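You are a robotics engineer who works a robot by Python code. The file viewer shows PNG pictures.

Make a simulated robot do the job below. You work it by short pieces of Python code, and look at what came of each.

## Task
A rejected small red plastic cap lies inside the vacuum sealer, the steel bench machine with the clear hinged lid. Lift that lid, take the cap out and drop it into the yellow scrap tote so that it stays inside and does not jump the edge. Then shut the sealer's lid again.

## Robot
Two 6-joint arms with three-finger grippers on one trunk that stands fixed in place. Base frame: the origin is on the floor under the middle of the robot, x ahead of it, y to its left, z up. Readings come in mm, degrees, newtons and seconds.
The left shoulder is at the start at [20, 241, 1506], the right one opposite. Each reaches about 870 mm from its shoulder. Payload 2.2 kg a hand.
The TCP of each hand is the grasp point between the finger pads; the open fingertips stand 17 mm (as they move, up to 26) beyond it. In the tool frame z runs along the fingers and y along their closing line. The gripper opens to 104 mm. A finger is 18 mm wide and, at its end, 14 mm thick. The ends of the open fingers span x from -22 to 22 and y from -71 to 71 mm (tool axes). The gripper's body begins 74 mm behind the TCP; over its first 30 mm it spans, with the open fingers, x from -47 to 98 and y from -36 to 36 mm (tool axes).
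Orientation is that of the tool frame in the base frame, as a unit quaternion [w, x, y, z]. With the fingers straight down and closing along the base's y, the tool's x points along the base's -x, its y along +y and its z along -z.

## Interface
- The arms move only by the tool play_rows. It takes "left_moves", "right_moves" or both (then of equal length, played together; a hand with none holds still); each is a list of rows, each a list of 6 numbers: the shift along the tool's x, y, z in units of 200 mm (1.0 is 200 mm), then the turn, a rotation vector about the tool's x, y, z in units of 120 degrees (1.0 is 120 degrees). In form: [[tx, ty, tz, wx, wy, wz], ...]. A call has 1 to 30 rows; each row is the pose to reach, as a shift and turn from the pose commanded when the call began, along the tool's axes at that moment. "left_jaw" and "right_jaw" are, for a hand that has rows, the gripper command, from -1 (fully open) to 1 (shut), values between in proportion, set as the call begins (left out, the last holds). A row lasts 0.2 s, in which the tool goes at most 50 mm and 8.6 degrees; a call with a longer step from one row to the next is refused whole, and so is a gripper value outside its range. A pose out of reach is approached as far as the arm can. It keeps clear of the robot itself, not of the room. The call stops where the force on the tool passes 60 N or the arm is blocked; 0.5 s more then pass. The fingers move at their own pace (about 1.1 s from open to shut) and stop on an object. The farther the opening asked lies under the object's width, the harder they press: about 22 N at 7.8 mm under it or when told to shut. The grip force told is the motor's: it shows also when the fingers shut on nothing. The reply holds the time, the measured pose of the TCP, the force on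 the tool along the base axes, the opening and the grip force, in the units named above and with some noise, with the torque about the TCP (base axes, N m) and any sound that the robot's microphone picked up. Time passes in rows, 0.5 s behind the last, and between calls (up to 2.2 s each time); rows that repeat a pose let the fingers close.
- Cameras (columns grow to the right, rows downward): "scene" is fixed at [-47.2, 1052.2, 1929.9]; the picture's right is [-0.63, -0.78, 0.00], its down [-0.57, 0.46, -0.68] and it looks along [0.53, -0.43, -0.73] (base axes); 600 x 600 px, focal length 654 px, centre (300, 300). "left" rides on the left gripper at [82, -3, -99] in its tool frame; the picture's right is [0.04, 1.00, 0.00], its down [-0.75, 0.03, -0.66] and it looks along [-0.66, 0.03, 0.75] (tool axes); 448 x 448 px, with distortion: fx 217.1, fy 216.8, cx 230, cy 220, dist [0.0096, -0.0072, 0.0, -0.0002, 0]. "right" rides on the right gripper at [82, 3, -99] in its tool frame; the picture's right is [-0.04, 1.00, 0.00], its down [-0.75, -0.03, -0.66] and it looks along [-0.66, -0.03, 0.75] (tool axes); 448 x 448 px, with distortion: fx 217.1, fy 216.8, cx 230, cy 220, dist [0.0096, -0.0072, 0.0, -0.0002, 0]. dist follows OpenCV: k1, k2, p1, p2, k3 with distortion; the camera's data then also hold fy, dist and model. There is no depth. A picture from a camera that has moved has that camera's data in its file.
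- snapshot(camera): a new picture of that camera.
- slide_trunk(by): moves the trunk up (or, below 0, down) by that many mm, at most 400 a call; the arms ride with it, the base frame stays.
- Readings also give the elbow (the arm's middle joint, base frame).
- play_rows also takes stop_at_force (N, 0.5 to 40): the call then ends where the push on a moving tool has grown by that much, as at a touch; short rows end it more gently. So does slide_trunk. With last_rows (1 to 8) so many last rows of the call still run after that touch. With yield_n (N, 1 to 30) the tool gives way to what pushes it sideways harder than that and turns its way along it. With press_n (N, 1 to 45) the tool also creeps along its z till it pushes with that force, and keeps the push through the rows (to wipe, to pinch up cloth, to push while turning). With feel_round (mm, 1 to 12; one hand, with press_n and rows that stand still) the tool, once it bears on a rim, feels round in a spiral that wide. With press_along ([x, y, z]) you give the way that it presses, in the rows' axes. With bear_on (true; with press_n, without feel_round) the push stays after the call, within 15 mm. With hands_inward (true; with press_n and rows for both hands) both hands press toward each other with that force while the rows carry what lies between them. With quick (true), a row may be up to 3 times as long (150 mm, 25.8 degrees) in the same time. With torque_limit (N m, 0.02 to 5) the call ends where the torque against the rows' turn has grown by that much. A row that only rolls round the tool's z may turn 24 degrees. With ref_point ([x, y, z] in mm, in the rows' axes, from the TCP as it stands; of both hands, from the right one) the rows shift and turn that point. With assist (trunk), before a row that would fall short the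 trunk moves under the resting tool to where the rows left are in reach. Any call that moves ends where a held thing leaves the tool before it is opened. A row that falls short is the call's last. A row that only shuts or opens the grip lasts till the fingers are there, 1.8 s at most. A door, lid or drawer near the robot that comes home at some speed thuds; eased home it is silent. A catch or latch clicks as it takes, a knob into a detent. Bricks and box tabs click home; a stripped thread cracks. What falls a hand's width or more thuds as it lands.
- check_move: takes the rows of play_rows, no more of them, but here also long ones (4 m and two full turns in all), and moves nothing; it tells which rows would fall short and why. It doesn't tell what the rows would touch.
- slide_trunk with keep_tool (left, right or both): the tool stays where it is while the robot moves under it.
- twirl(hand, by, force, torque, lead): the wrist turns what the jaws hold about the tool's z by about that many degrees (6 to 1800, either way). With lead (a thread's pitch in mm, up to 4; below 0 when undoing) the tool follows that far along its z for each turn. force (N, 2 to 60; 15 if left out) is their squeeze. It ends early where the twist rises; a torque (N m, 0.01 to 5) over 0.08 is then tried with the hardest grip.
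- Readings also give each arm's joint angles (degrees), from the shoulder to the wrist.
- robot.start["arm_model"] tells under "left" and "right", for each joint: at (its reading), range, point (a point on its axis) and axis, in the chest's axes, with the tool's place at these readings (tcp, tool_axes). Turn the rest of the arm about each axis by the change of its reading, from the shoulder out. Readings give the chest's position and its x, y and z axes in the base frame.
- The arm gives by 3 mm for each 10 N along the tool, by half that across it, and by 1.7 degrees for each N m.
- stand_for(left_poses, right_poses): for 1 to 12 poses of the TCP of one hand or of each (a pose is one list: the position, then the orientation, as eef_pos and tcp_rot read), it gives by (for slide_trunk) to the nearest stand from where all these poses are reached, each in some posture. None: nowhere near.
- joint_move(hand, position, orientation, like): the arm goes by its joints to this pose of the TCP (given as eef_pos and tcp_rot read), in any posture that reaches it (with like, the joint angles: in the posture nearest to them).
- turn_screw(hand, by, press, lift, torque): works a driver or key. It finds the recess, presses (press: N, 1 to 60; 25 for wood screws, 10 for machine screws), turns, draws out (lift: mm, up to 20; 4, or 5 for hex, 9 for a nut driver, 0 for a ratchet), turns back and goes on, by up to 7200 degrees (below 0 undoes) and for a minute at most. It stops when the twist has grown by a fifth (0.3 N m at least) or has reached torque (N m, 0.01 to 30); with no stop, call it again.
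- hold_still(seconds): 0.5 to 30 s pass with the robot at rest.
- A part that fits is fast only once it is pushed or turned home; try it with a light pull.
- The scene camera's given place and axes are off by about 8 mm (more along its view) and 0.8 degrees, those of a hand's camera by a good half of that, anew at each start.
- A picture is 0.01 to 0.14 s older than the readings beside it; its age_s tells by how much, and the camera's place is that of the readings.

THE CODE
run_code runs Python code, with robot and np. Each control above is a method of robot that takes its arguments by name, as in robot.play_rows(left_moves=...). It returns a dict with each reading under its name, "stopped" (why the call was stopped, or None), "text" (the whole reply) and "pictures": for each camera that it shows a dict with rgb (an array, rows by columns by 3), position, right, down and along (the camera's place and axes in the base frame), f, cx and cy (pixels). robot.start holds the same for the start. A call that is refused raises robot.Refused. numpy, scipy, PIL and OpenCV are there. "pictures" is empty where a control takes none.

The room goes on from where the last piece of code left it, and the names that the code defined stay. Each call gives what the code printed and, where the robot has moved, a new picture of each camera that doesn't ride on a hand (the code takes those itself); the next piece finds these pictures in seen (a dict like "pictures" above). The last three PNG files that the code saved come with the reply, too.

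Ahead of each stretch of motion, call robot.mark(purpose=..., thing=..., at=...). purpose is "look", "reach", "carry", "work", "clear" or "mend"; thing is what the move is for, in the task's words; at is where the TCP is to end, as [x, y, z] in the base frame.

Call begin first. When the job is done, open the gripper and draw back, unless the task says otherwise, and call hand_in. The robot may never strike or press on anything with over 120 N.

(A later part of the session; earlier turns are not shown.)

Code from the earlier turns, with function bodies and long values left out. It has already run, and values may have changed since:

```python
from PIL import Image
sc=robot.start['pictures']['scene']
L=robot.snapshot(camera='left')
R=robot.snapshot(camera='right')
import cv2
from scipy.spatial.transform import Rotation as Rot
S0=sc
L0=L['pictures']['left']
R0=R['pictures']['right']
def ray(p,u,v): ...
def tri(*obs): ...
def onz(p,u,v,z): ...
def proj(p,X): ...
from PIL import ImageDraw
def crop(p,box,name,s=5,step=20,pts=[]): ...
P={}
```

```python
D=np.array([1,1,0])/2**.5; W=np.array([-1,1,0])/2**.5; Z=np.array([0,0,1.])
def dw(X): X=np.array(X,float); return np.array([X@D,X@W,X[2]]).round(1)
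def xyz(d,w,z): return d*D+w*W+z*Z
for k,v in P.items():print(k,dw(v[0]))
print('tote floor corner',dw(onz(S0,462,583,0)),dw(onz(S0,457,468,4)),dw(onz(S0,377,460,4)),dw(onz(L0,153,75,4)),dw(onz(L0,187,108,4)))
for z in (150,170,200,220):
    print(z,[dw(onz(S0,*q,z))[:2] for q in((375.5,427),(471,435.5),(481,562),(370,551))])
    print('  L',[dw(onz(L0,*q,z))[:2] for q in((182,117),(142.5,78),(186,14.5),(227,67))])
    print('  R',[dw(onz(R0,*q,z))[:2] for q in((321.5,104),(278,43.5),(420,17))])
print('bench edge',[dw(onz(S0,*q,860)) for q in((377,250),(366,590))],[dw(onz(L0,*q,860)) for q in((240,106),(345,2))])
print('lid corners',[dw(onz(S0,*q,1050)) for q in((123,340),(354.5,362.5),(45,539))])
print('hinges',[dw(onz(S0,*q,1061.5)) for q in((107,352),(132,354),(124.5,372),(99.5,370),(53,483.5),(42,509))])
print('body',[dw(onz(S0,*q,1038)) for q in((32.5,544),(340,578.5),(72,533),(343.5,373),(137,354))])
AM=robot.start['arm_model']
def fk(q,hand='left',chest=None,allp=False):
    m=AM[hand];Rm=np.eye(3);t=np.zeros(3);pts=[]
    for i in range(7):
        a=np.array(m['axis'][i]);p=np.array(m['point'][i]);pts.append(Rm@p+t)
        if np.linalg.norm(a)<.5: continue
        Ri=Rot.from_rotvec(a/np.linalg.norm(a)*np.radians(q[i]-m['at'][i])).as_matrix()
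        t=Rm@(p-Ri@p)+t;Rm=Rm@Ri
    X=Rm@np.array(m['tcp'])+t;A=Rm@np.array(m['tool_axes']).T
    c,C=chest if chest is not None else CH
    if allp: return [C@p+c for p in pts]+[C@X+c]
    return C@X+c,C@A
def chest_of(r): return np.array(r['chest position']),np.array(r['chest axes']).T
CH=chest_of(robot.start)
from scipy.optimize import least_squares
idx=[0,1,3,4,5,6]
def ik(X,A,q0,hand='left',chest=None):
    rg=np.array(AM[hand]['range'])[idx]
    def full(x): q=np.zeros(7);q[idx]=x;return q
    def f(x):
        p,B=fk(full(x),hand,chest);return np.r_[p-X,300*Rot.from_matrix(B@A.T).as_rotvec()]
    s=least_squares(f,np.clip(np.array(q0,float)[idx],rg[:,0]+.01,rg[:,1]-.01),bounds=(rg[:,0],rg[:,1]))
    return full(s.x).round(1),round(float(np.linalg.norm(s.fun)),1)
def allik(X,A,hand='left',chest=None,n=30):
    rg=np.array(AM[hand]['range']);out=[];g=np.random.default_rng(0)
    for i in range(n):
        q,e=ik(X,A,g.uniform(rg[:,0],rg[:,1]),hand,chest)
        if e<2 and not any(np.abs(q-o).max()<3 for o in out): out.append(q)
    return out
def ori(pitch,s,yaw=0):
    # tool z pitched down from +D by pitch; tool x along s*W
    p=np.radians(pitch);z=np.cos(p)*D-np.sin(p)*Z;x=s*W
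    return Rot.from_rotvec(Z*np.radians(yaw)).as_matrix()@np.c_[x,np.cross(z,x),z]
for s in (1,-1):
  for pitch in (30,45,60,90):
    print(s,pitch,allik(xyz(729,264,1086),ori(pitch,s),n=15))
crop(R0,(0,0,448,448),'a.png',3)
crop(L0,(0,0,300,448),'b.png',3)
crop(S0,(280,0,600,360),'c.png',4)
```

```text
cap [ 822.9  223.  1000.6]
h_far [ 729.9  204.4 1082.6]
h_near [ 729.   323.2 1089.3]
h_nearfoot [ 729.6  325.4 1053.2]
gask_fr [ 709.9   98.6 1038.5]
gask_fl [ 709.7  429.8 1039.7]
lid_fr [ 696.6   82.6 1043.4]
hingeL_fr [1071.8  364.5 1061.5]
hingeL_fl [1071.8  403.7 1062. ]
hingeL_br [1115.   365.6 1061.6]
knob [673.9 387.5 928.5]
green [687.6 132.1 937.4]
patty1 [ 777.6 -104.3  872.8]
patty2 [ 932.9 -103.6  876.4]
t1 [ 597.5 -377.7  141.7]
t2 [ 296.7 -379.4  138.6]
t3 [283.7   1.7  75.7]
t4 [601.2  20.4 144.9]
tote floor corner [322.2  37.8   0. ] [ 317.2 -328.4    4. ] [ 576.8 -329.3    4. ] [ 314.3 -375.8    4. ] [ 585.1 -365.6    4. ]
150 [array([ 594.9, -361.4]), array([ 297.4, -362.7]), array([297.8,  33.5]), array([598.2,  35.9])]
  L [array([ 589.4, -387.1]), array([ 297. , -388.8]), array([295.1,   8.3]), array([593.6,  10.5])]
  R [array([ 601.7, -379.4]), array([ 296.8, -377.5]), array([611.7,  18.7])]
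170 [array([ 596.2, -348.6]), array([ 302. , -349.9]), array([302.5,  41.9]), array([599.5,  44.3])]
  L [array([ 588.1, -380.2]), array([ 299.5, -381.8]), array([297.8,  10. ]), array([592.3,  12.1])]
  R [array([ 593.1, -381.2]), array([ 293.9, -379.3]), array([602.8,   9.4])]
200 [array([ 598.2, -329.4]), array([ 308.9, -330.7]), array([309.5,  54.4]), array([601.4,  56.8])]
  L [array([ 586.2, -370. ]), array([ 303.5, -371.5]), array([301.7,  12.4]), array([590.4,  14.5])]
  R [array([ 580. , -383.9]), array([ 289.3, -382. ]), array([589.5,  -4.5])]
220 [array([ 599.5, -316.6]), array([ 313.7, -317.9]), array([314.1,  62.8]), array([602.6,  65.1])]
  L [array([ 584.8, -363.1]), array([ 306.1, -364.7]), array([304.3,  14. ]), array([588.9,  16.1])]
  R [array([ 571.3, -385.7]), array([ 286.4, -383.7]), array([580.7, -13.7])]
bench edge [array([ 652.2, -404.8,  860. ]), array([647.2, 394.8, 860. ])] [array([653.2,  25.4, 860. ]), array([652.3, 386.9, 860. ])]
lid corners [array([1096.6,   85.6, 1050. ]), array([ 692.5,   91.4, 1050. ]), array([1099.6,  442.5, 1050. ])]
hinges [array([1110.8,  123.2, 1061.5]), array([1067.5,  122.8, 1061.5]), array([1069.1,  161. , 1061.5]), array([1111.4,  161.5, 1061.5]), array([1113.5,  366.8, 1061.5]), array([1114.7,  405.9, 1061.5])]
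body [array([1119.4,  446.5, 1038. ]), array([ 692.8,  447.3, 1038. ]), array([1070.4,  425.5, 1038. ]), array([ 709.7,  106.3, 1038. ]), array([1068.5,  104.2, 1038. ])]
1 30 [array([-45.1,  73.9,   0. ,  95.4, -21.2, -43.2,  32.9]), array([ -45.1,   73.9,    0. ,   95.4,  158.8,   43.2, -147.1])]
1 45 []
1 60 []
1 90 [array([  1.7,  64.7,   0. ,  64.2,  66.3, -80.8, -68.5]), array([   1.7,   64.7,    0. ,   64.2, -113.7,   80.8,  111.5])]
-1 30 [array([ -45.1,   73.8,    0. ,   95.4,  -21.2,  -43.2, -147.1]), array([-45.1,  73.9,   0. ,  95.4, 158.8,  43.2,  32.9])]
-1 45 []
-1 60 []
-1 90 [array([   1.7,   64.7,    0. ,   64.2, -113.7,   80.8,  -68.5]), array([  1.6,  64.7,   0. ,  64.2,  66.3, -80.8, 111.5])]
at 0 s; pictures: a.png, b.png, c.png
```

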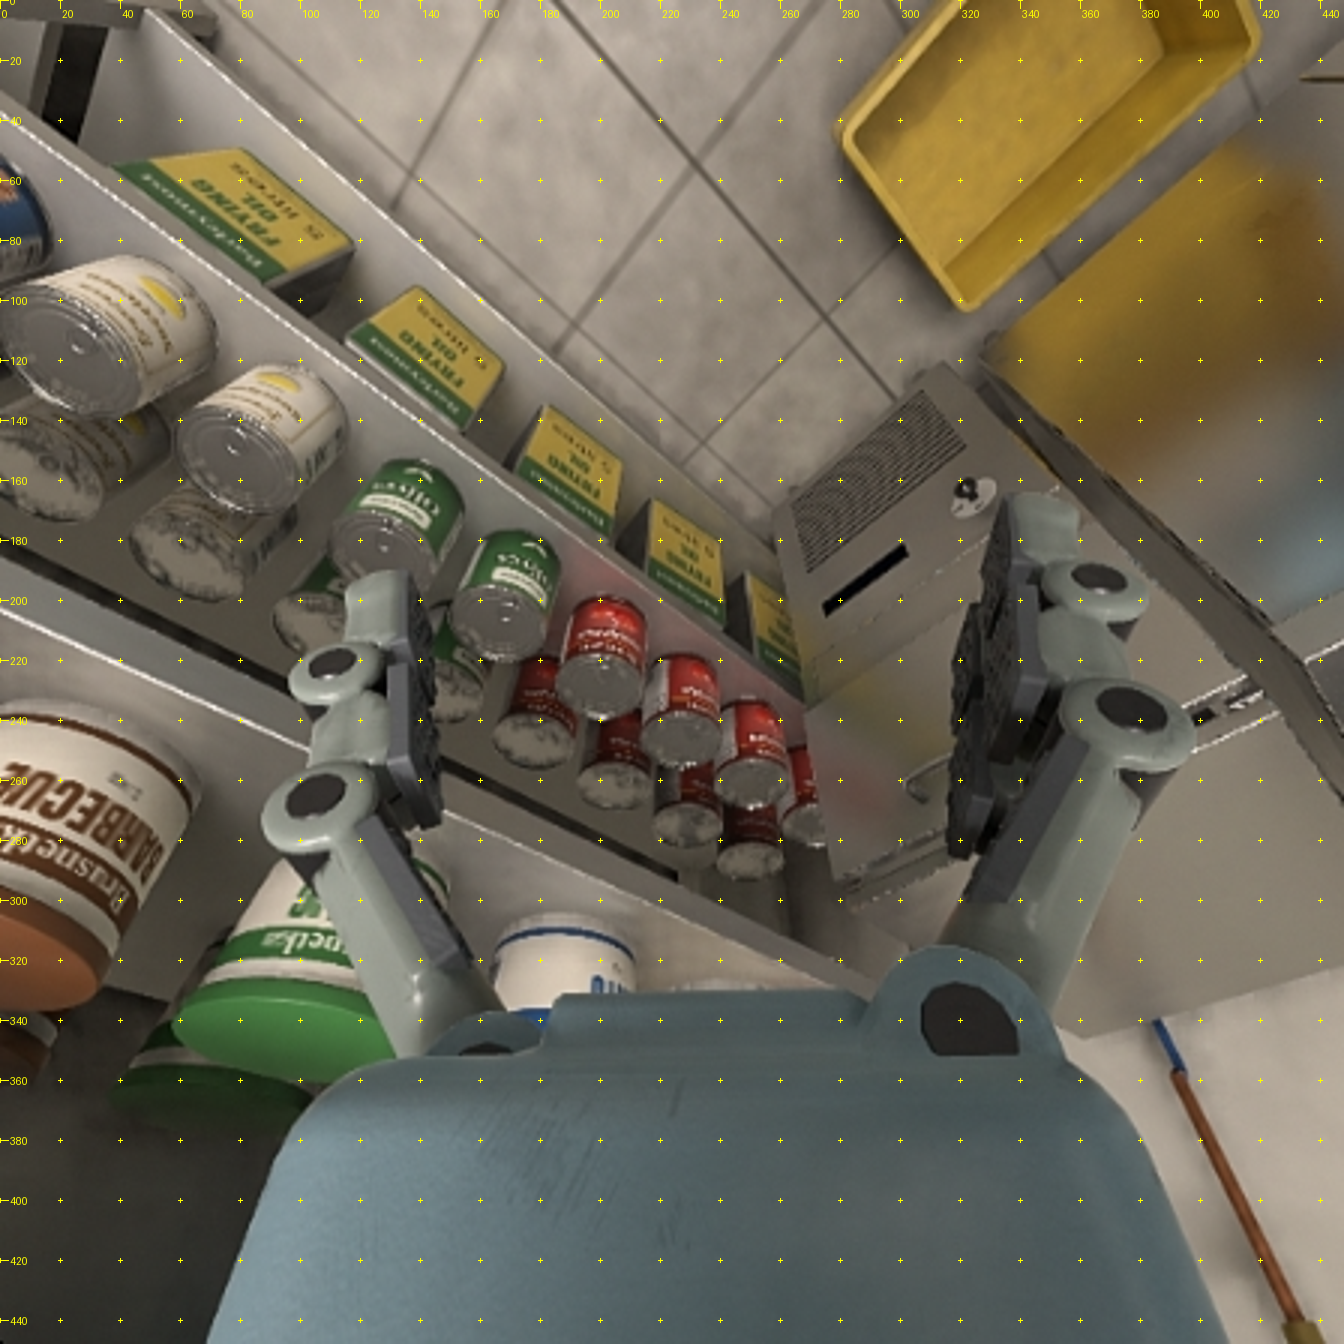

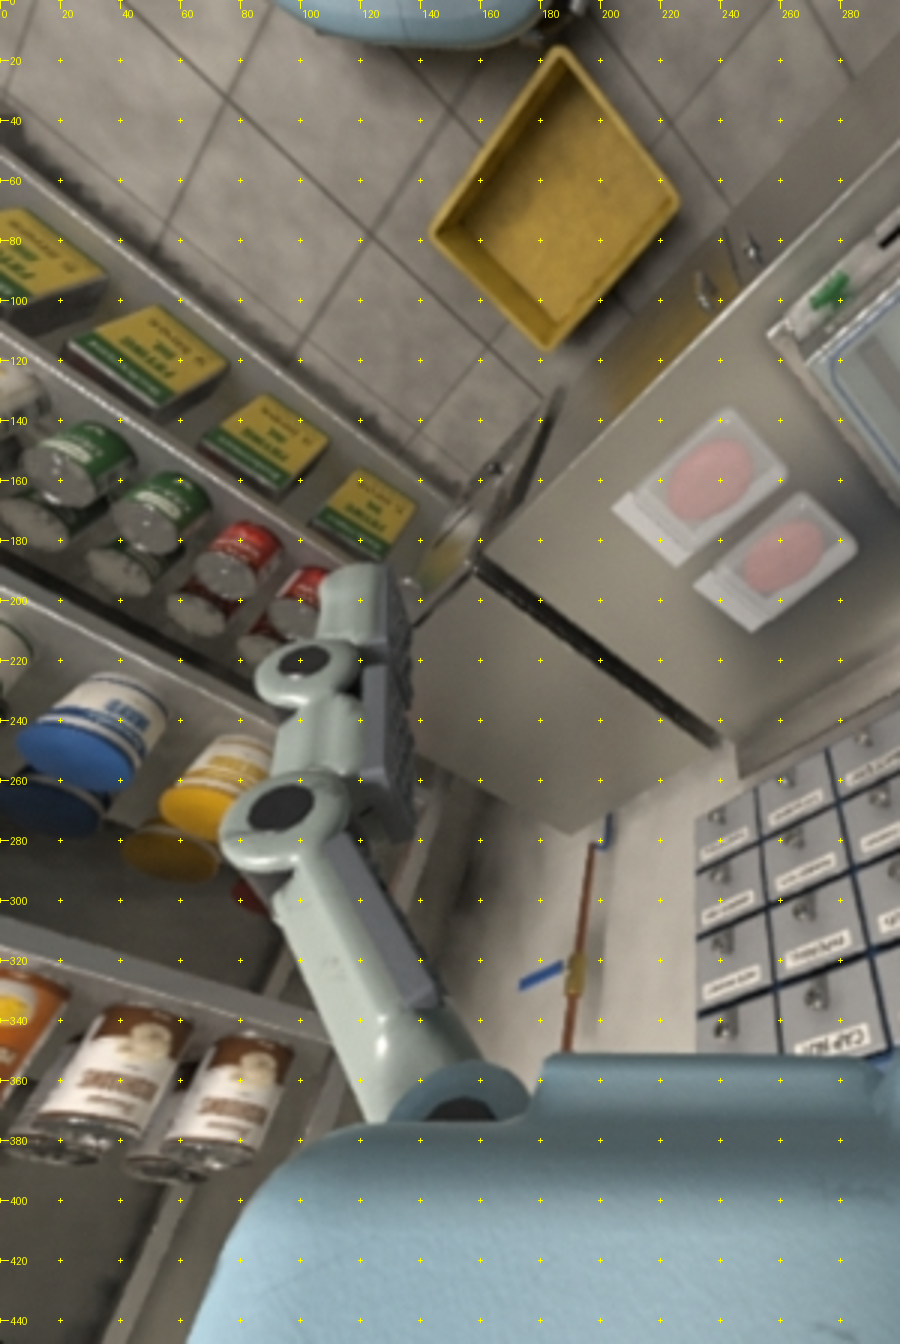

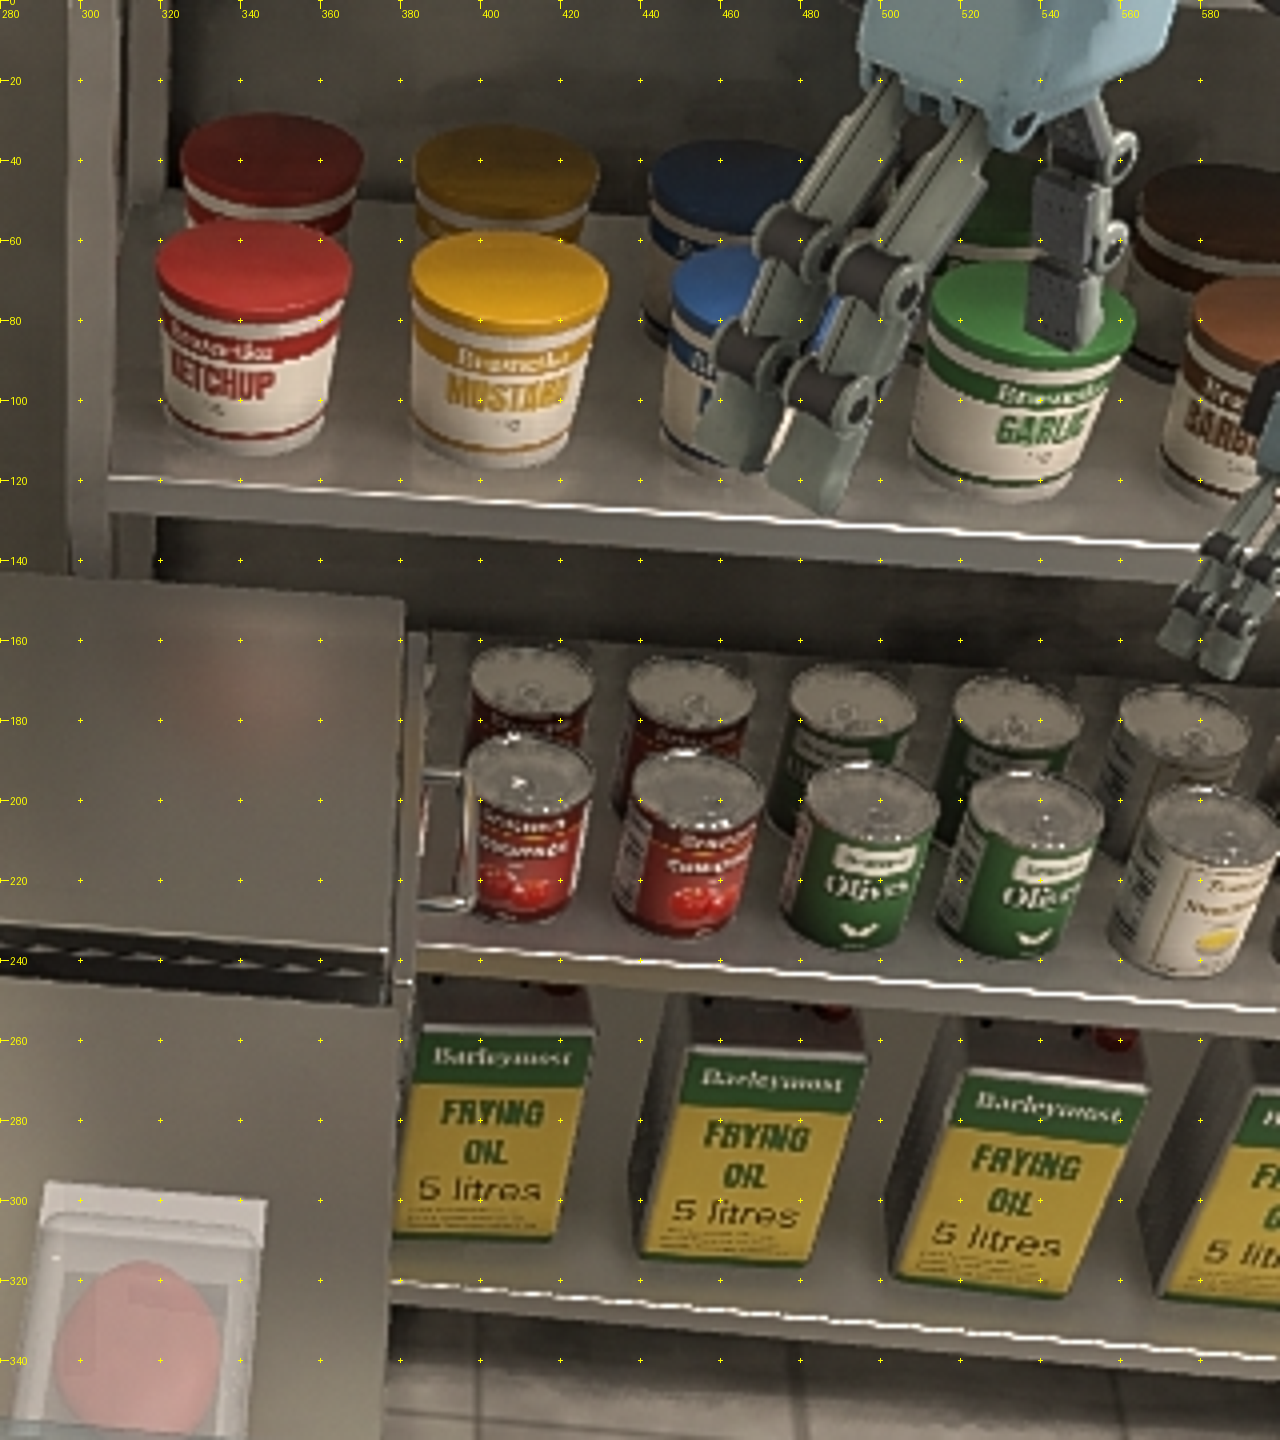

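```python
print('can',dw(tri((S0,497,200),(R0,169,206))[0]),dw(tri((S0,539,202),(R0,128,183),(L0,44,190))[0]))
for z in (540,560,580,600): print(z,dw(onz(S0,500,244,z)),dw(onz(R0,150,142,z)))
HD,HZ=1103.,1048.
def hpos(th,w=264,d0=729.,z0=1086.):
    t=np.radians(th);a=d0-HD;b=z0-HZ
    return xyz(HD+a*np.cos(t)+b*np.sin(t),w,HZ-a*np.sin(t)+b*np.cos(t))
for dz in (44,0):
 for w in (264,240):
  print('dz',dz,'w',w)
  ch=(CH[0]+Z*dz,CH[1])
  for th in (0,10,20,30,40,50,55,60,65,70):
    row=[]
    for p in (30,40,50,60,70,80,90,100):
        q,e=ik(hpos(th,w),ori(p,1),[10,65,0,65,60,-80,-50],chest=ch)
        row.append('%4d/%3d/%3d/%4d'%(q[0],q[1],q[3],q[5]) if e<1.5 else '     (%4d)      '%e)
    print('%2d'%th,' '.join(row))
```

```text
can [ 277.7 -913.5  655.4] [ 199.6 -924.5  691.9]
540 [ 248.  -828.8  540. ] [ 132.3 -837.7  540. ]
560 [ 254.7 -805.7  560. ] [ 132.4 -827.   560. ]
580 [ 261.3 -782.6  580. ] [ 132.7 -816.2  580. ]
600 [ 268.  -759.4  600. ] [ 132.9 -805.5  600. ]
dz 44 w 264
 0  -33/ 58/ 87/ -36  -34/ 65/ 88/ -34  -34/ 70/ 87/ -34  -30/ 71/ 84/ -38  -20/ 69/ 78/ -49   -8/ 64/ 69/ -64    6/ 58/ 57/ -78   23/ 52/ 38/ -89
10  -57/ 90/ 96/ -47      (  15)            (  22)            (  18)            (   6)        -13/ 74/ 74/ -64    5/ 65/ 62/ -83   23/ 57/ 45/ -97
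20      (  35)            (  46)            (  46)            (  35)            (  17)         -9/ 80/ 72/ -69   15/ 66/ 60/ -91   35/ 58/ 41/-103
30      (  54)            (  57)            (  48)            (  30)            (   8)         13/ 72/ 64/ -86   35/ 62/ 49/-101   66/ 54/ 15/-101
40      (  50)            (  43)            (  28)            (   6)         21/ 72/ 63/ -82   43/ 62/ 47/ -96   78/ 54/ 10/ -93      (  31)      
50      (  23)            (  11)         12/ 78/ 68/ -60   35/ 67/ 56/ -79   57/ 59/ 39/ -88      (  12)            (  42)            (  72)      
55      (   3)         12/ 77/ 67/ -51   33/ 68/ 57/ -68   54/ 60/ 42/ -79      (   6)            (  35)            (  65)            (  95)      
60   17/ 72/ 64/ -43   33/ 66/ 56/ -57   52/ 60/ 43/ -69      (   2)            (  30)            (  59)            (  89)            ( 119)      
65   36/ 64/ 51/ -45   53/ 59/ 40/ -57      (   2)            (  28)            (  56)            (  85)            ( 114)            ( 144)      
70   57/ 57/ 32/ -42      (   7)            (  30)            (  55)            (  83)            ( 111)            ( 141)            ( 170)      
dz 44 w 240
 0  -29/ 55/ 88/ -37  -30/ 61/ 90/ -37  -29/ 66/ 89/ -38  -24/ 67/ 85/ -43  -15/ 65/ 79/ -54   -4/ 61/ 70/ -67    8/ 56/ 58/ -80   24/ 51/ 41/ -90
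10  -42/ 75/ 97/ -45      (   5)            (  11)            (   8)        -26/ 82/ 84/ -48   -7/ 70/ 75/ -69    8/ 62/ 63/ -86   25/ 55/ 47/ -98
20      (  25)            (  35)            (  35)            (  25)            (   8)         -1/ 74/ 74/ -76   18/ 64/ 61/ -94   35/ 56/ 44/-104
30      (  43)            (  45)            (  37)            (  21)        -13/ 89/ 77/ -60   18/ 69/ 66/ -89   36/ 60/ 51/-102   61/ 53/ 23/-104
40      (  39)            (  33)            (  18)         -1/ 84/ 76/ -62   25/ 68/ 65/ -85   44/ 60/ 49/ -98   71/ 53/ 19/ -98      (  28)      
50      (  13)            (   2)         18/ 73/ 69/ -65   37/ 64/ 58/ -81   57/ 57/ 41/ -89      (   9)            (  39)            (  69)      
55    1/ 80/ 75/ -40   18/ 72/ 69/ -56   35/ 65/ 59/ -70   54/ 58/ 44/ -81      (   3)            (  32)            (  62)            (  92)      
60   21/ 69/ 65/ -46   35/ 64/ 58/ -59   52/ 58/ 45/ -70   84/ 52/ 11/ -68      (  28)            (  57)            (  87)            ( 117)      
65   38/ 61/ 53/ -47   53/ 57/ 42/ -58   82/ 52/ 12/ -58      (  26)            (  54)            (  83)            ( 112)            ( 142)      
70   57/ 55/ 35/ -43      (   4)            (  27)            (  53)            (  80)            ( 109)            ( 138)            ( 168)      
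dz 0 w 264
 0  -45/ 73/ 95/ -43      (   4)            (  13)            (  12)            (   2)        -15/ 73/ 75/ -62    1/ 64/ 64/ -80   19/ 57/ 48/ -94
10      (  32)            (  46)            (  50)            (  43)            (  27)            (   5)          2/ 71/ 67/ -85   22/ 61/ 52/-101
20      (  64)            (  71)            (  67)            (  52)            (  30)            (   5)         15/ 70/ 63/ -95   36/ 61/ 46/-109
30      (  76)            (  73)            (  60)            (  39)            (  14)         17/ 75/ 66/ -90   40/ 63/ 50/-106   66/ 55/ 23/-108
40      (  64)            (  52)            (  33)            (   9)         28/ 72/ 63/ -89   50/ 62/ 47/-102   84/ 54/ 10/ -97      (  31)      
50      (  31)            (  14)         19/ 79/ 68/ -66   43/ 66/ 56/ -85   65/ 58/ 37/ -92      (  14)            (  44)            (  74)      
55      (   8)         18/ 78/ 68/ -57   41/ 67/ 57/ -74   62/ 59/ 41/ -84      (   8)            (  38)            (  68)            (  98)      
60   22/ 74/ 65/ -48   40/ 67/ 56/ -63   60/ 60/ 42/ -74      (   5)            (  33)            (  63)            (  93)            ( 123)      
65   42/ 64/ 52/ -51   60/ 59/ 40/ -61      (   5)            (  31)            (  59)            (  89)            ( 118)            ( 148)      
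70   64/ 57/ 32/ -47      (   8)            (  32)            (  58)            (  86)            ( 115)            ( 145)            ( 175)      
dz 0 w 240
 0  -38/ 68/ 96/ -44  -43/ 79/ 97/ -40      (   3)            (   3)        -26/ 78/ 85/ -48  -10/ 69/ 76/ -67    4/ 62/ 65/ -83   20/ 55/ 50/ -95
10      (  22)            (  35)            (  39)            (  32)            (  17)        -16/ 82/ 79/ -64    7/ 67/ 68/ -88   24/ 59/ 53/-103
20      (  52)            (  59)            (  55)            (  41)            (  21)         -6/ 83/ 76/ -73   19/ 67/ 64/ -98   37/ 59/ 48/-110
30      (  64)            (  61)            (  49)            (  29)            (   6)         22/ 71/ 67/ -94   41/ 61/ 52/-107   63/ 54/ 27/-110
40      (  52)            (  42)            (  24)          0/ 90/ 76/ -64   31/ 69/ 65/ -91   51/ 60/ 49/-103   78/ 53/ 19/-101      (  28)      
50      (  21)            (   5)         25/ 73/ 70/ -71   45/ 64/ 58/ -86   65/ 56/ 40/ -94      (  11)            (  41)            (  71)      
55   -2/ 88/ 76/ -40   24/ 73/ 69/ -61   43/ 64/ 59/ -76   62/ 57/ 43/ -85      (   6)            (  35)            (  65)            (  95)      
60   26/ 70/ 66/ -51   42/ 64/ 58/ -65   60/ 58/ 44/ -75      (   2)            (  31)            (  60)            (  90)            ( 120)      
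65   44/ 62/ 54/ -52   60/ 57/ 42/ -62      (   2)            (  29)            (  57)            (  86)            ( 116)            ( 146)      
70   62/ 56/ 35/ -48      (   5)            (  29)            (  56)            (  84)            ( 113)            ( 142)            ( 172)
at 0 s; pictures: none, as the robot has not moved
```

```python
def quat(A): q=Rot.from_matrix(A).as_quat(); return [float(q[3]),*map(float,q[:3])]
def mat(q): return Rot.from_quat([*q[1:],q[0]]).as_matrix()
q0=np.array(robot.start['left_joint angles'])
X1=xyz(729,258,1165);A1=ori(90,1)
q1,e=ik(X1,A1,[10,65,0,65,60,-80,-50]);print(q1,e,X1)
for s in np.linspace(0,1,9):
    q=q0+(q1-q0)*s;p,A=fk(q);pts=fk(q,allp=True)
    print(dw(p),A[:,2].round(2),'elbow',dw(pts[3]),'wrist',dw(pts[5]))
print(robot.stand_for(left_poses=[[*map(float,hpos(th,258)),*quat(ori(p,1))] for th,p in((0,90),(20,90),(30,88),(40,80),(50,65),(60,50))])['text'])
for th,p in((65,55),(70,60),(80,70)):
    print(th,robot.stand_for(left_poses=[[*map(float,hpos(th,258)),*quat(ori(p,1))]])['text'])
for z in (400,300,250,200,150,100):
    print(z,robot.stand_for(left_poses=[[443,189,z,*quat(ori(90,1))]])['text'])
```

```text
[ -5.7  77.9   0.   72.8  80.1 -81.  -62. ] 0.0 [ 333.04729394  697.91439303 1165.        ]
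[ 553.4   72.9 1559.3] [ 0. -0. -1.] elbow [ 347.3  315.7 1766.1] wrist [ 553.4   73.2 1771.5]
[ 597.3   88.1 1536.3] [ 0.05 -0.01 -1.  ] elbow [ 376.7  331.7 1733.8] wrist [ 591.5   97.3 1748.2]
[ 638.4  106.3 1505.4] [ 0.09 -0.02 -1.  ] elbow [ 401.9  345.5 1697.3] wrist [ 627.8  122.2 1716.7]
[ 675.   127.4 1466.3] [ 0.11 -0.02 -0.99] elbow [ 422.2  357.1 1657.2] wrist [ 660.9  147.4 1677.1]
[ 705.4  151.1 1419. ] [ 0.12 -0.02 -0.99] elbow [ 437.2  366.2 1614.4] wrist [ 689.2  172.4 1629.5]
[ 727.5  176.9 1364. ] [ 0.12 -0.01 -0.99] elbow [ 446.6  373.  1569.5] wrist [ 711.5  196.5 1574.7]
[ 739.8  203.9 1302.3] [ 0.1  -0.01 -1.  ] elbow [ 450.1  377.2 1523.5] wrist [ 726.3  219.2 1513.5]
[ 740.7  231.2 1235.3] [ 0.06 -0.   -1.  ] elbow [ 447.7  378.8 1477.4] wrist [ 732.4  239.9 1447.1]
[ 728.9  258.  1164.8] [-0. -0. -1.] elbow [ 439.3  377.9 1431.8] wrist [ 728.9  257.9 1377. ]
by: None
65 by: None
70 by: None
80 by: None
400 by: -500.0
300 by: -600.0
250 by: -600.0
200 by: -600.0
150 by: None
100 by: None
at 0 s; pictures: scene
```

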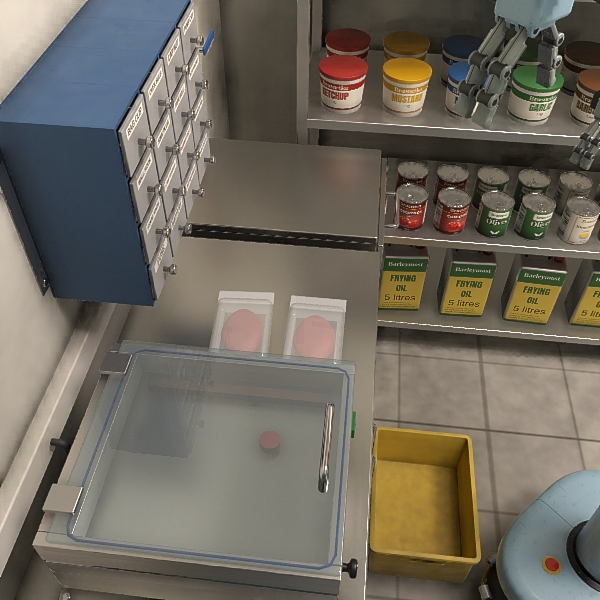

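```python
def sf(X,A): return robot.stand_for(left_poses=[[*map(float,X),*quat(A)]])['text']
print('pre',sf(X1,A1))
for th,p in((0,90),(10,90),(20,90),(30,88),(40,80),(45,72),(50,65),(50,55),(55,55),(55,48),(60,50),(60,40)):
    print(th,p,sf(hpos(th,258),ori(p,1)),ik(hpos(th,258),ori(p,1),q1))
```

```text
pre by: 0.0
0 90 by: -100.0 (array([  2.5,  64.1,   0. ,  64.6,  65.3, -81.4, -68. ]), 0.0)
10 90 by: -100.0 (array([  3.7,  70.5,   0. ,  67.5,  70.5, -86.1, -66.2]), 0.0)
20 90 by: -100.0 (array([ 16.6,  70. ,   0. ,  63.5,  64.9, -96.2, -69.9]), 0.0)
30 88 by: 0.0 (array([  36.2,   65.1,    0. ,   54.9,   49.4, -104.7,  -78.1]), 0.0)
40 80 by: 0.0 (array([  50.7,   62. ,    0. ,   48.5,   36.3, -102.5,  -84.6]), 0.0)
45 72 by: 0.0 (array([ 51.1,  62.7,   0. ,  50.3,  35.9, -96.6, -84.2]), 0.0)
50 65 by: 0.0 (array([ 54.3,  62. ,   0. ,  48.9,  32.7, -90.6, -85.6]), 0.0)
50 55 by: 0.0 (array([ 33.3,  71.2,   0. ,  63.4,  48. , -78.2, -73. ]), 0.0)
55 55 by: 0.0 (array([ 51.9,  63. ,   0. ,  51. ,  33.9, -80.9, -84.1]), 0.0)
55 48 by: 0.0 (array([ 37.9,  68.7,   0. ,  60.4,  42.6, -72.3, -75.5]), 0.0)
60 50 by: None (array([ 60.6,  59.7,   0. ,  42.9,  27. , -74.3, -89. ]), 0.0)
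60 40 by: 0.0 (array([ 41.3,  66.3,   0. ,  56.9,  38. , -63.8, -77.6]), 0.0)
at 0 s; pictures: scene
```

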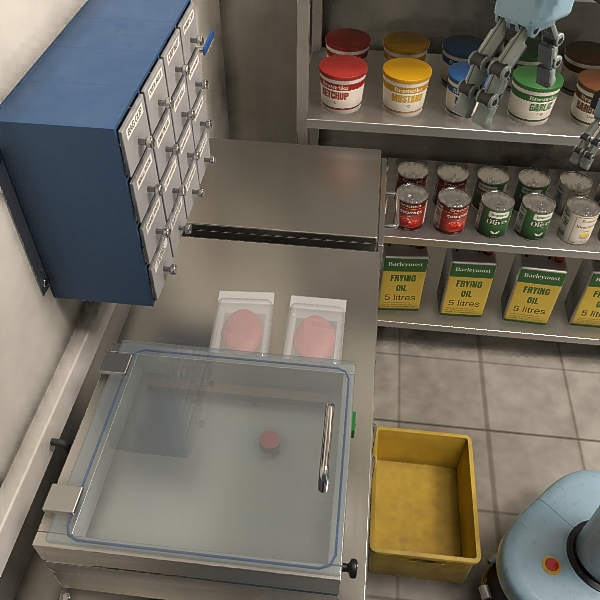

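```python
def sfs(L): return robot.stand_for(left_poses=[[*map(float,X),*quat(A)] for X,A in L])['text']
base=[(hpos(0,258),ori(90,1))]
for th,p in((10,90),(20,90),(30,88),(40,80),(50,65),(55,55),(60,45),(60,40)):
    print(th,p,sfs(base+[(hpos(th,258),ori(p,1))]),ik(hpos(th,258),ori(p,1),q1,chest=(CH[0]-100*Z,CH[1])))
def oric(pitch,yaw=0):
    # closing along W, camera on the far side
    p=np.radians(pitch);z=np.cos(p)*D-np.sin(p)*Z;x=np.sin(p)*D+np.cos(p)*Z
    return Rot.from_rotvec(Z*np.radians(yaw)).as_matrix()@np.c_[x,np.cross(z,x),z]
for p in (90,80,70,65,60):
    X=xyz(823,223,1003)
    print('cap',p,sf(X,oric(p)),ik(X,oric(p),[0,65,0,60,60,-60,-150]),ik(X,oric(p),[0,65,0,60,60,-60,-150],chest=(CH[0]-100*Z,CH[1])))
for w in (258,245):
  for p in (80,85,90,95): print(w,p,[sf(hpos(th,w),ori(p,1)) for th in (0,10,20)])
```

```text
10 90 by: -100.0 (array([ -7.7,  90. ,   0. ,  73.1,  92.3, -82.6, -62.1]), 0.3)
20 90 by: -100.0 (array([  28. ,   73.4,    0. ,   65.6,   63.4, -108.9,  -69.7]), 0.0)
30 88 by: -100.0 (array([  49.4,   66.1,    0. ,   56.2,   42.9, -115. ,  -80.5]), 12.8)
40 80 by: 0.0 (array([  73.3,   58.1,    0. ,   42. ,   17.3, -111.9,  -92.8]), 0.0)
50 65 by: 0.0 (array([-35.8, 123.1,   0. ,  40. , 134.8, -63. , -84.4]), 0.0)
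55 55 by: 0.0 (array([-33.3, 122.3,   0. ,  42.7, 130.3, -52.7, -81.7]), 0.0)
60 45 by: 0.0 (array([ 74.6,  58.2,   0. ,  43.4,  18.1, -79.1, -92.7]), 0.0)
60 40 by: -100.0 (array([ 64.9,  61.6,   0. ,  51.5,  25.3, -75.7, -87.8]), 0.0)
cap 90 by: None (array([  34.9,   45.5,    0. ,   28.3,   34.8,  -72.3, -172. ]), 44.5) (array([  38. ,   50.8,    0. ,   36.4,   36.8,  -86. , -172. ]), 20.7)
cap 80 by: -300.0 (array([  30.7,   45.9,    0. ,   31.5,   37.1,  -64.4, -172. ]), 19.5) (array([  30.2,   52.8,    0. ,   44.1,   41.8,  -78.7, -169.7]), 0.0)
cap 70 by: -300.0 (array([  24. ,   46.6,    0. ,   37.4,   39.9,  -55.7, -170.2]), 0.0) (array([  15.2,   57. ,    0. ,   59.2,   47.1,  -68.7, -159. ]), 0.0)
cap 65 by: -200.0 (array([  17.3,   47.4,    0. ,   44.9,   39.9,  -51.4, -164.5]), 0.0) (array([   9. ,   58.9,    0. ,   64.6,   47.2,  -62.8, -153.6]), 0.0)
cap 60 by: -200.0 (array([  12.1,   47.9,    0. ,   50.3,   38. ,  -46.5, -159. ]), 0.0) (array([   3.4,   60.5,    0. ,   69. ,   45.5,  -56.8, -147.8]), 0.0)
258 80 ['by: 0.0', 'by: -400.0', 'by: -200.0']
258 85 ['by: 0.0', 'by: 0.0', 'by: -100.0']
258 90 ['by: -100.0', 'by: -100.0', 'by: -100.0']
258 95 ['by: -100.0', 'by: -100.0', 'by: -100.0']
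245 80 ['by: 0.0', 'by: 0.0', 'by: 0.0']
245 85 ['by: 0.0', 'by: 0.0', 'by: -100.0']
245 90 ['by: -100.0', 'by: -100.0', 'by: -100.0']
245 95 ['by: -200.0', 'by: -100.0', 'by: -100.0']
at 0 s; pictures: scene
```

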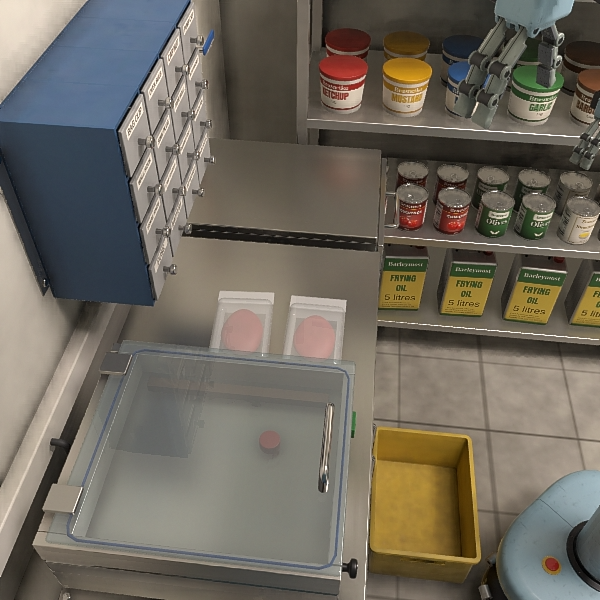

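```python
X1=xyz(729,254,1165)
q1,e=ik(X1,A1,q1)
robot.mark(purpose='reach',thing="the sealer lid's handle",at=[float(v) for v in hpos(0,254)])
r=robot.joint_move(hand='left',position=[float(v) for v in X1],orientation=quat(A1),like=[float(v) for v in q1])
print(r['text'])
def snap(): return robot.snapshot(camera='left')['pictures']['left']
L1=snap()
crop(L1,(0,0,448,448),'a.png',3,pts=[P['cap'][0],P['h_far'][0],P['h_near'][0],P['h_nearfoot'][0],P['gask_fr'][0]])
```

```text
time_s: 3.2
left_eef_pos: [336.6, 695.1, 1165.9]
left_tcp_rot: [0.001, 0.383, 0.924, 0.0]
left_ft_force: [-0.6, -0.9, -0.3]
left_wrist_torque: [0.02, 0.02, 0.03]
left_width: 104.0
left_finger_force: 0.0
left_joint angles: [-4.4, 77.2, 0.0, 72.8, 79.1, -81.9, -62.0]
left_elbow: [43.2, 575.5, 1425.4]
right_eef_pos: [513.9, -240.7, 1117.6]
right_tcp_rot: [0.0, 0.0, 1.0, -0.001]
right_ft_force: [-0.1, 0.9, -0.5]
right_wrist_torque: [0.0, -0.01, -0.02]
right_width: 104.1
right_finger_force: 0.1
right_joint angles: [29.4, 0.0, 0.0, 85.7, 0.0, -115.1, 0.0]
right_elbow: [213.2, -240.5, 1222.1]
trunk travel left (down, up): [-698.0, 44.0]
chest position: [0.8, 1.4, 1506.4]
chest axes: [[1.0, 0.0, -0.0008], [0.0, 1.0, -0.0002], [0.0008, 0.0002, 1.0]]
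at 3 s; pictures: scene, a.png
```

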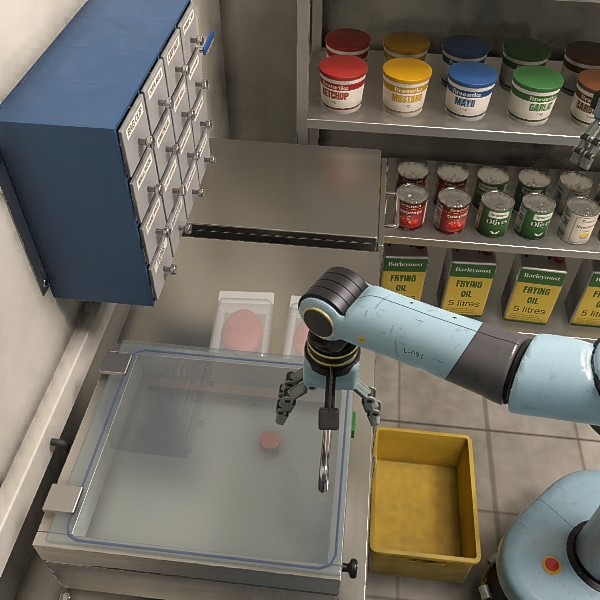

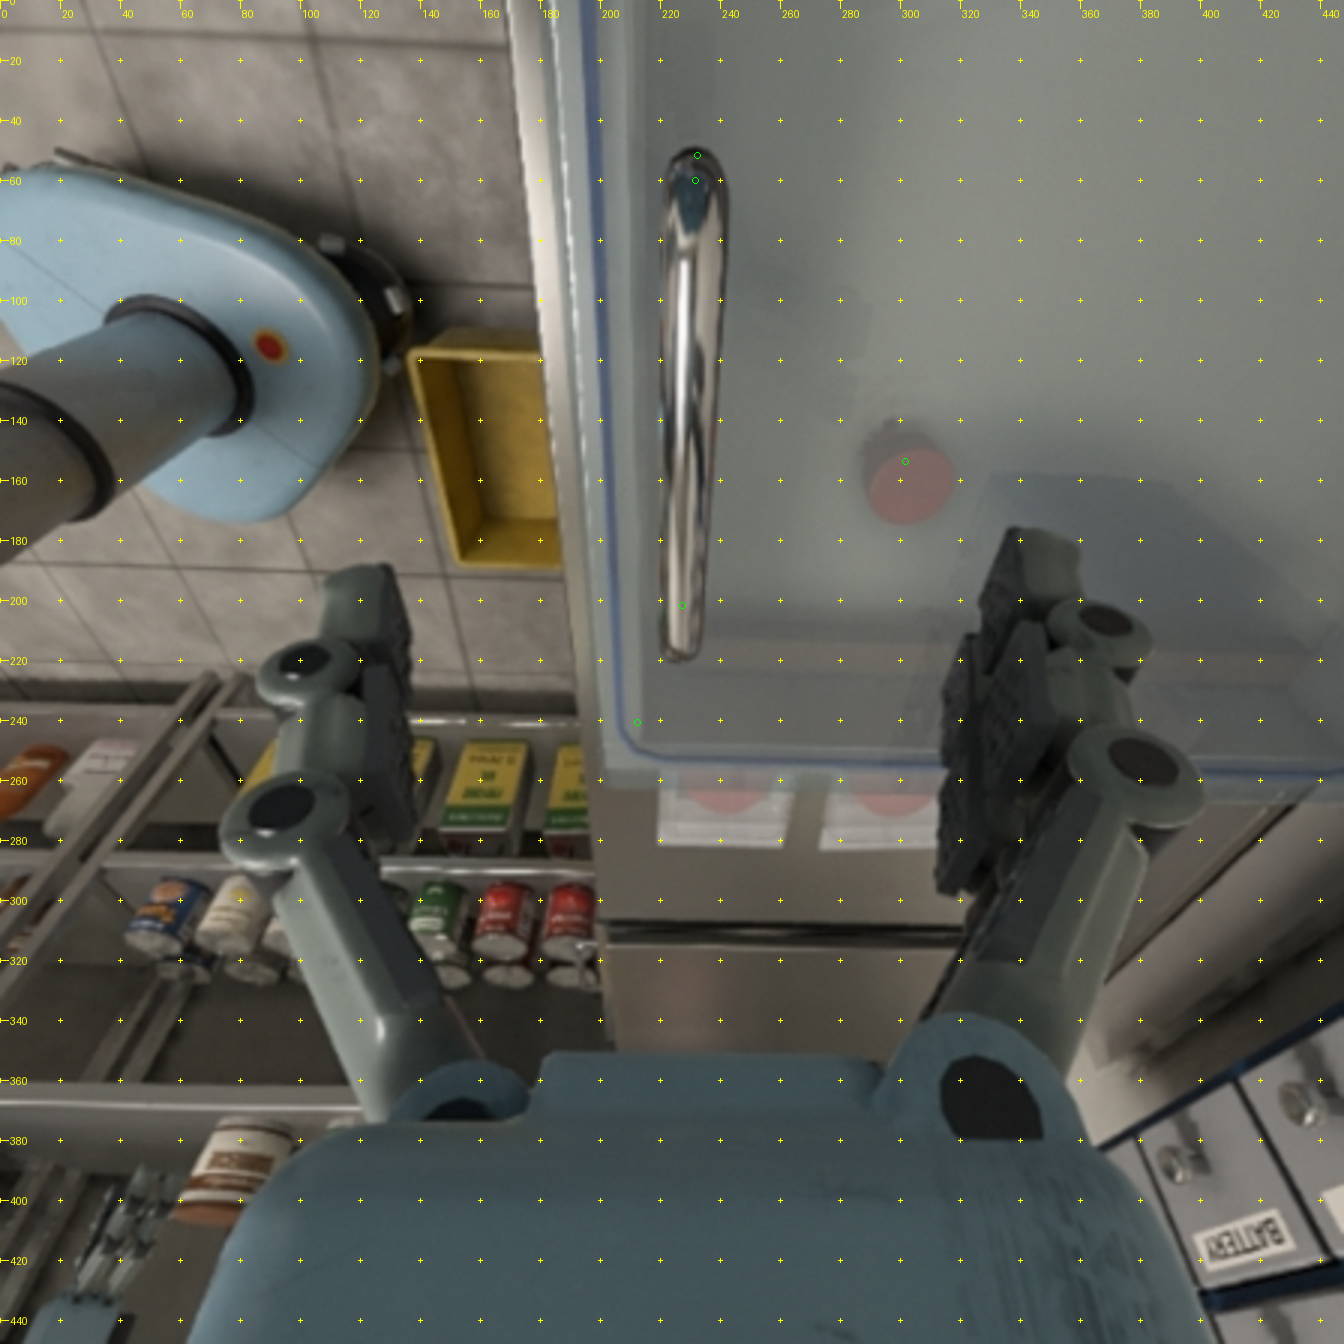

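```python
S1=seen['scene']
views={'S':S0,'L0':L0,'L1':L1,'R':R0}
obs={
'cap':{'S':(269.5,439.3),'L0':(334.5,116.2),'L1':(303.3,162)},
'h_far':{'S':(330,407),'L0':(322,102),'L1':(227,213)},
'h_near':{'S':(323.5,474),'L0':(375,59),'L1':(231.5,68)},
'h_nearfoot':{'S':(323,489),'L0':(368,57.5),'L1':(231.5,58)},
'gask_fr':{'S':(345.5,371.5),'L0':(277,121.5),'L1':(210,249)},
'gask_fl':{'S':(331,565),'L0':(412.5,5.5)},
'lid_fr':{'S':(354.5,362.5),'L0':(270.5,124.5),'L1':(201.5,261)},
'hingeL_fr':{'S':(83,486.5),'L0':(428,155)},
'hingeL_fl':{'S':(73.5,512),'L0':(444,146)},
'hingeL_br':{'S':(53,483.5),'L0':(432,164.5)},
'knob':{'S':(354,568),'L0':(360.5,10)},
't1':{'S':(375.5,427),'L0':(182,117),'R':(321.5,104)},
't2':{'S':(471,435.5),'L0':(142.5,78),'R':(278,43.5),'L1':(151.5,188.5)},
't3':{'S':(480,562),'L0':(186,14.5),'L1':(135.5,116)},
't4':{'S':(370,551),'L0':(227,67),'R':(420,13)},
'bag1a':{'S':(346.5,300),'L0':(203.5,169.5),'L1':(219,281.5)},
'bag1b':{'S':(291,295.5),'L0':(225.5,188.5),'L1':(261,282.5)},
'bag2a':{'S':(274.5,292.7),'L0':(231,195.5),'L1':(273,283)},
}
def adj(p,e):
    B=np.c_[p['right'],p['down'],p['along']]
    B2=B@Rot.from_rotvec(np.radians(e[3:])).as_matrix()
    q=dict(p);q['position']=p['position']+B@e[:3];q['right'],q['down'],q['along']=B2.T;return q
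def bundle():
    names=list(obs);X0=np.array([tri(*[(views[v],*uv) for v,uv in obs[n].items()])[0] for n in names])
    def cams(x): return {v:adj(p,x[{'S':0,'L':6,'R':12}[v[0]]:][:6]) for v,p in views.items()}
    def f(x):
        c=cams(x);X=x[18:].reshape(-1,3)
        res=[x[:18]/np.array([5,5,8,.5,.5,.5]+[2.7,2.7,3.5,.27,.27,.27]*2)]
        for n,Xi in zip(names,X):
            for v,uv in obs[n].items(): res.append((proj(c[v],Xi)-uv)/(2.5 if (n[:2]=='h_' and v=='L1') else 1.5 if n[:2]=='h_' else .7))
        return np.concatenate(res)
    s=least_squares(f,np.r_[np.zeros(18),X0.ravel()],loss='soft_l1')
    print(s.x[:18].reshape(3,6).round(2),s.cost)
    return s.x[:18],dict(zip(names,s.x[18:].reshape(-1,3)))
E,Q=bundle()
for n,X in Q.items():print(n,dw(X))
crop(adj(S1,E[:6]),(260,320,400,460),'a.png',8,10,pts=[np.array(r['left_eef_pos'])+mat(r['left_tcp_rot'])@np.array(v) for v in([0,0,0],[9,-52,17],[-9,-52,17],[22,52,17],[-22,52,17],[82,-3,-99])])
```

```text
[[-5.77 -1.2   3.41  0.62  0.19 -0.33]
 [-0.51  0.54  0.33  0.05  0.21  0.14]
 [ 1.01  0.22  0.72 -0.07  0.16  0.07]] 11.034828485568536
cap [ 821.2  220.8 1019.5]
h_far [ 729.2  202.3 1098.6]
h_near [ 728.8  319.9 1104.4]
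h_nearfoot [ 729.   322.  1067.4]
gask_fr [ 708.7   99.6 1056.3]
gask_fl [ 708.9  423.6 1055. ]
lid_fr [ 696.3   85.7 1066.7]
hingeL_fr [1066.1  360.9 1075.3]
hingeL_fl [1066.   399.5 1075.8]
hingeL_br [1109.3  361.7 1076. ]
knob [673.3 381.6 949.1]
t1 [ 594.8 -378.4  171.7]
t2 [ 299.1 -378.3  175.7]
t3 [302.   16.1 172.6]
t4 [597.   17.  167.6]
bag1a [ 717.9 -212.2  905.7]
bag1b [ 838.8 -209.7  907.7]
bag2a [ 876.2 -216.1  905.5]
at 3 s; pictures: a.png
```

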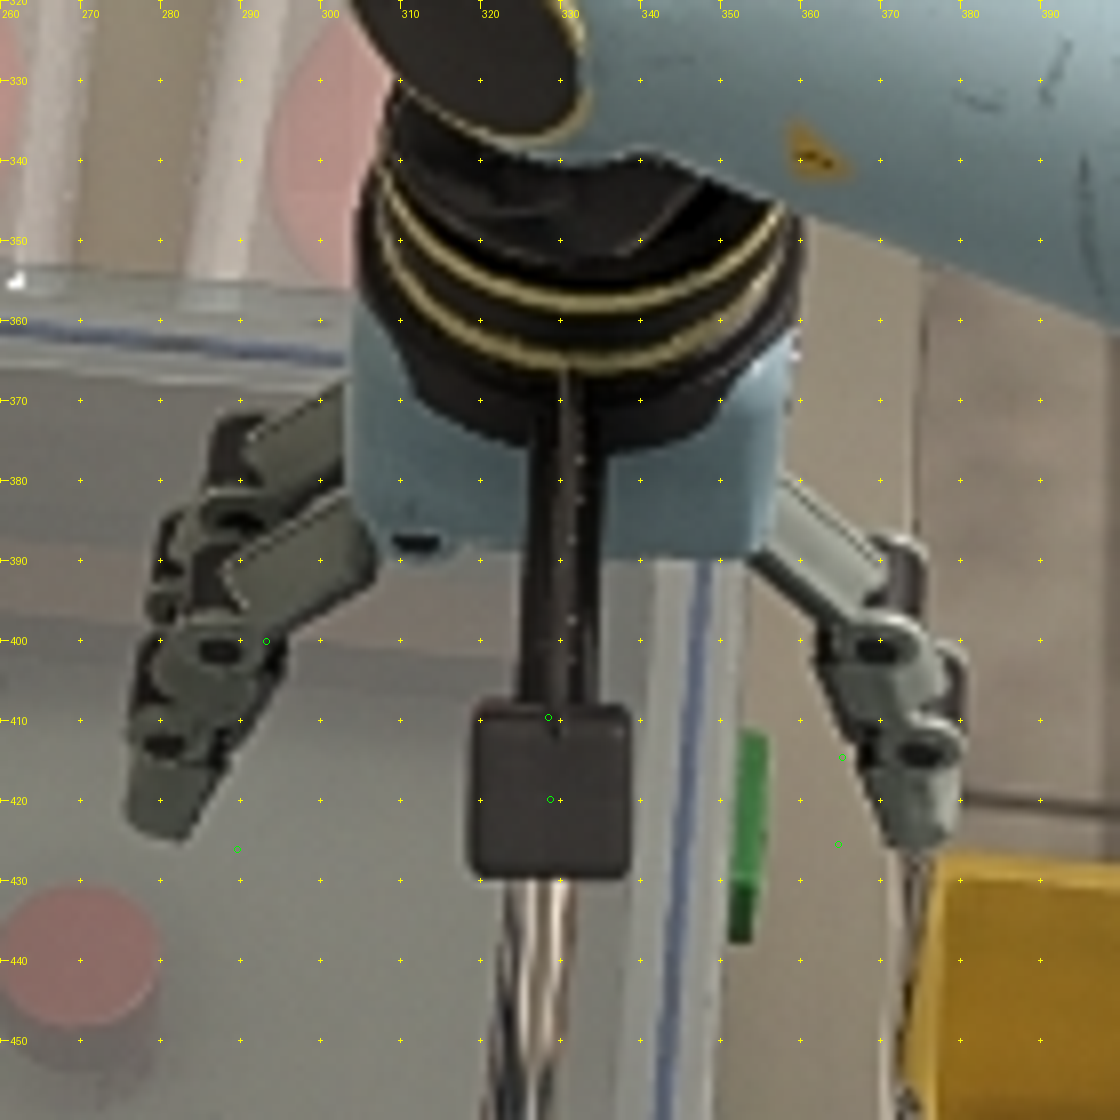

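```python
from scipy.spatial.transform import Slerp
CMD=[X1.copy(),A1.copy()]
def rows_for(poses,base=None):
    X0,A0=base if base is not None else CMD
    return [[*map(float,A0.T@(X-X0)/200),*map(float,np.degrees(Rot.from_matrix(A0.T@A).as_rotvec())/120)] for X,A in poses]
def line(a,b,n,ease=True):
    sl=Slerp([0,1],Rot.from_matrix([a[1],b[1]]));out=[]
    for i in range(1,n+1):
        s=i/n
        if ease: s=.5*s+.5*(3*s*s-2*s**3)
        out.append((a[0]+(b[0]-a[0])*s,sl(min(s,1)).as_matrix()))
    return out
def show(r):
    print('t',r['time_s'],'stop',r['stopped'],'pos',dw(r['left_eef_pos']),'F',dw(r['left_ft_force']),'T',(dw(np.array(r['left_wrist_torque'])*100)/100),'w',r['left_width'],r['left_finger_force'],'q',r['left_joint angles'],'chest',r['chest position'])
    for l in r['text'].split('\n'):
        if not l.startswith(('time_s','left_','right_','trunk','chest')): print('  >',l)
def play(poses,**k):
    global CMD,CH,r
    r=robot.play_rows(left_moves=rows_for(poses),**k)
    if r['stopped'] or 'yield_n' in k or 'press_n' in k: CMD=[np.array(r['left_eef_pos']),mat(r['left_tcp_rot'])]
    else: CMD=[poses[-1][0].copy(),poses[-1][1].copy()]
    CH=chest_of(r);show(r);return r
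def chk(poses): print(robot.check_move(left_moves=rows_for(poses))['text'])
def jaw(wd): return 1-2*wd/104
def snap(): return adj(robot.snapshot(camera='left')['pictures']['left'],E[6:12])
def ssnap(): return adj(robot.snapshot(camera='scene')['pictures']['scene'],E[:6])
HD,HZ=1099.,1061.
G=xyz(729,254,1107)
robot.mark(purpose='reach',thing="the sealer lid's handle",at=[float(v) for v in G])
play(line(CMD,(G,A1),5),left_jaw=jaw(45))
L2=snap()
crop(L2,(0,0,448,448),'a.png',3,pts=[xyz(729+a,w,1105) for a in(-7,7) for w in (210,235,254,280,310)]+[Q['cap'],Q['gask_fr']])
def pit(th): return float(np.interp(th,[0,10,20,30,35,40,45,50,55,60,63],[90,90,89,85,81.5,76.5,70,63,55.5,48.5,47]))
def arc(th): return hpos(th,254,729,1107),ori(pit(th),1)
chk([arc(t) for t in np.arange(2.5,63,2.5)])
```

```text
t 4.7 stop None pos [ 729.9  254.1 1107.8] F [-0.6  0.4 -0.6] T [-0.021  0.021  0.   ] w 44.7 0.0 q [1.6, 66.9, 0.0, 67.0, 68.2, -82.8, -66.4] chest [0.9, 1.5, 1506.4]
  > left joints allow a turn about the tool's z of: [100.0, -230.0]
every row is in reach
at 5 s; pictures: scene, a.png
```

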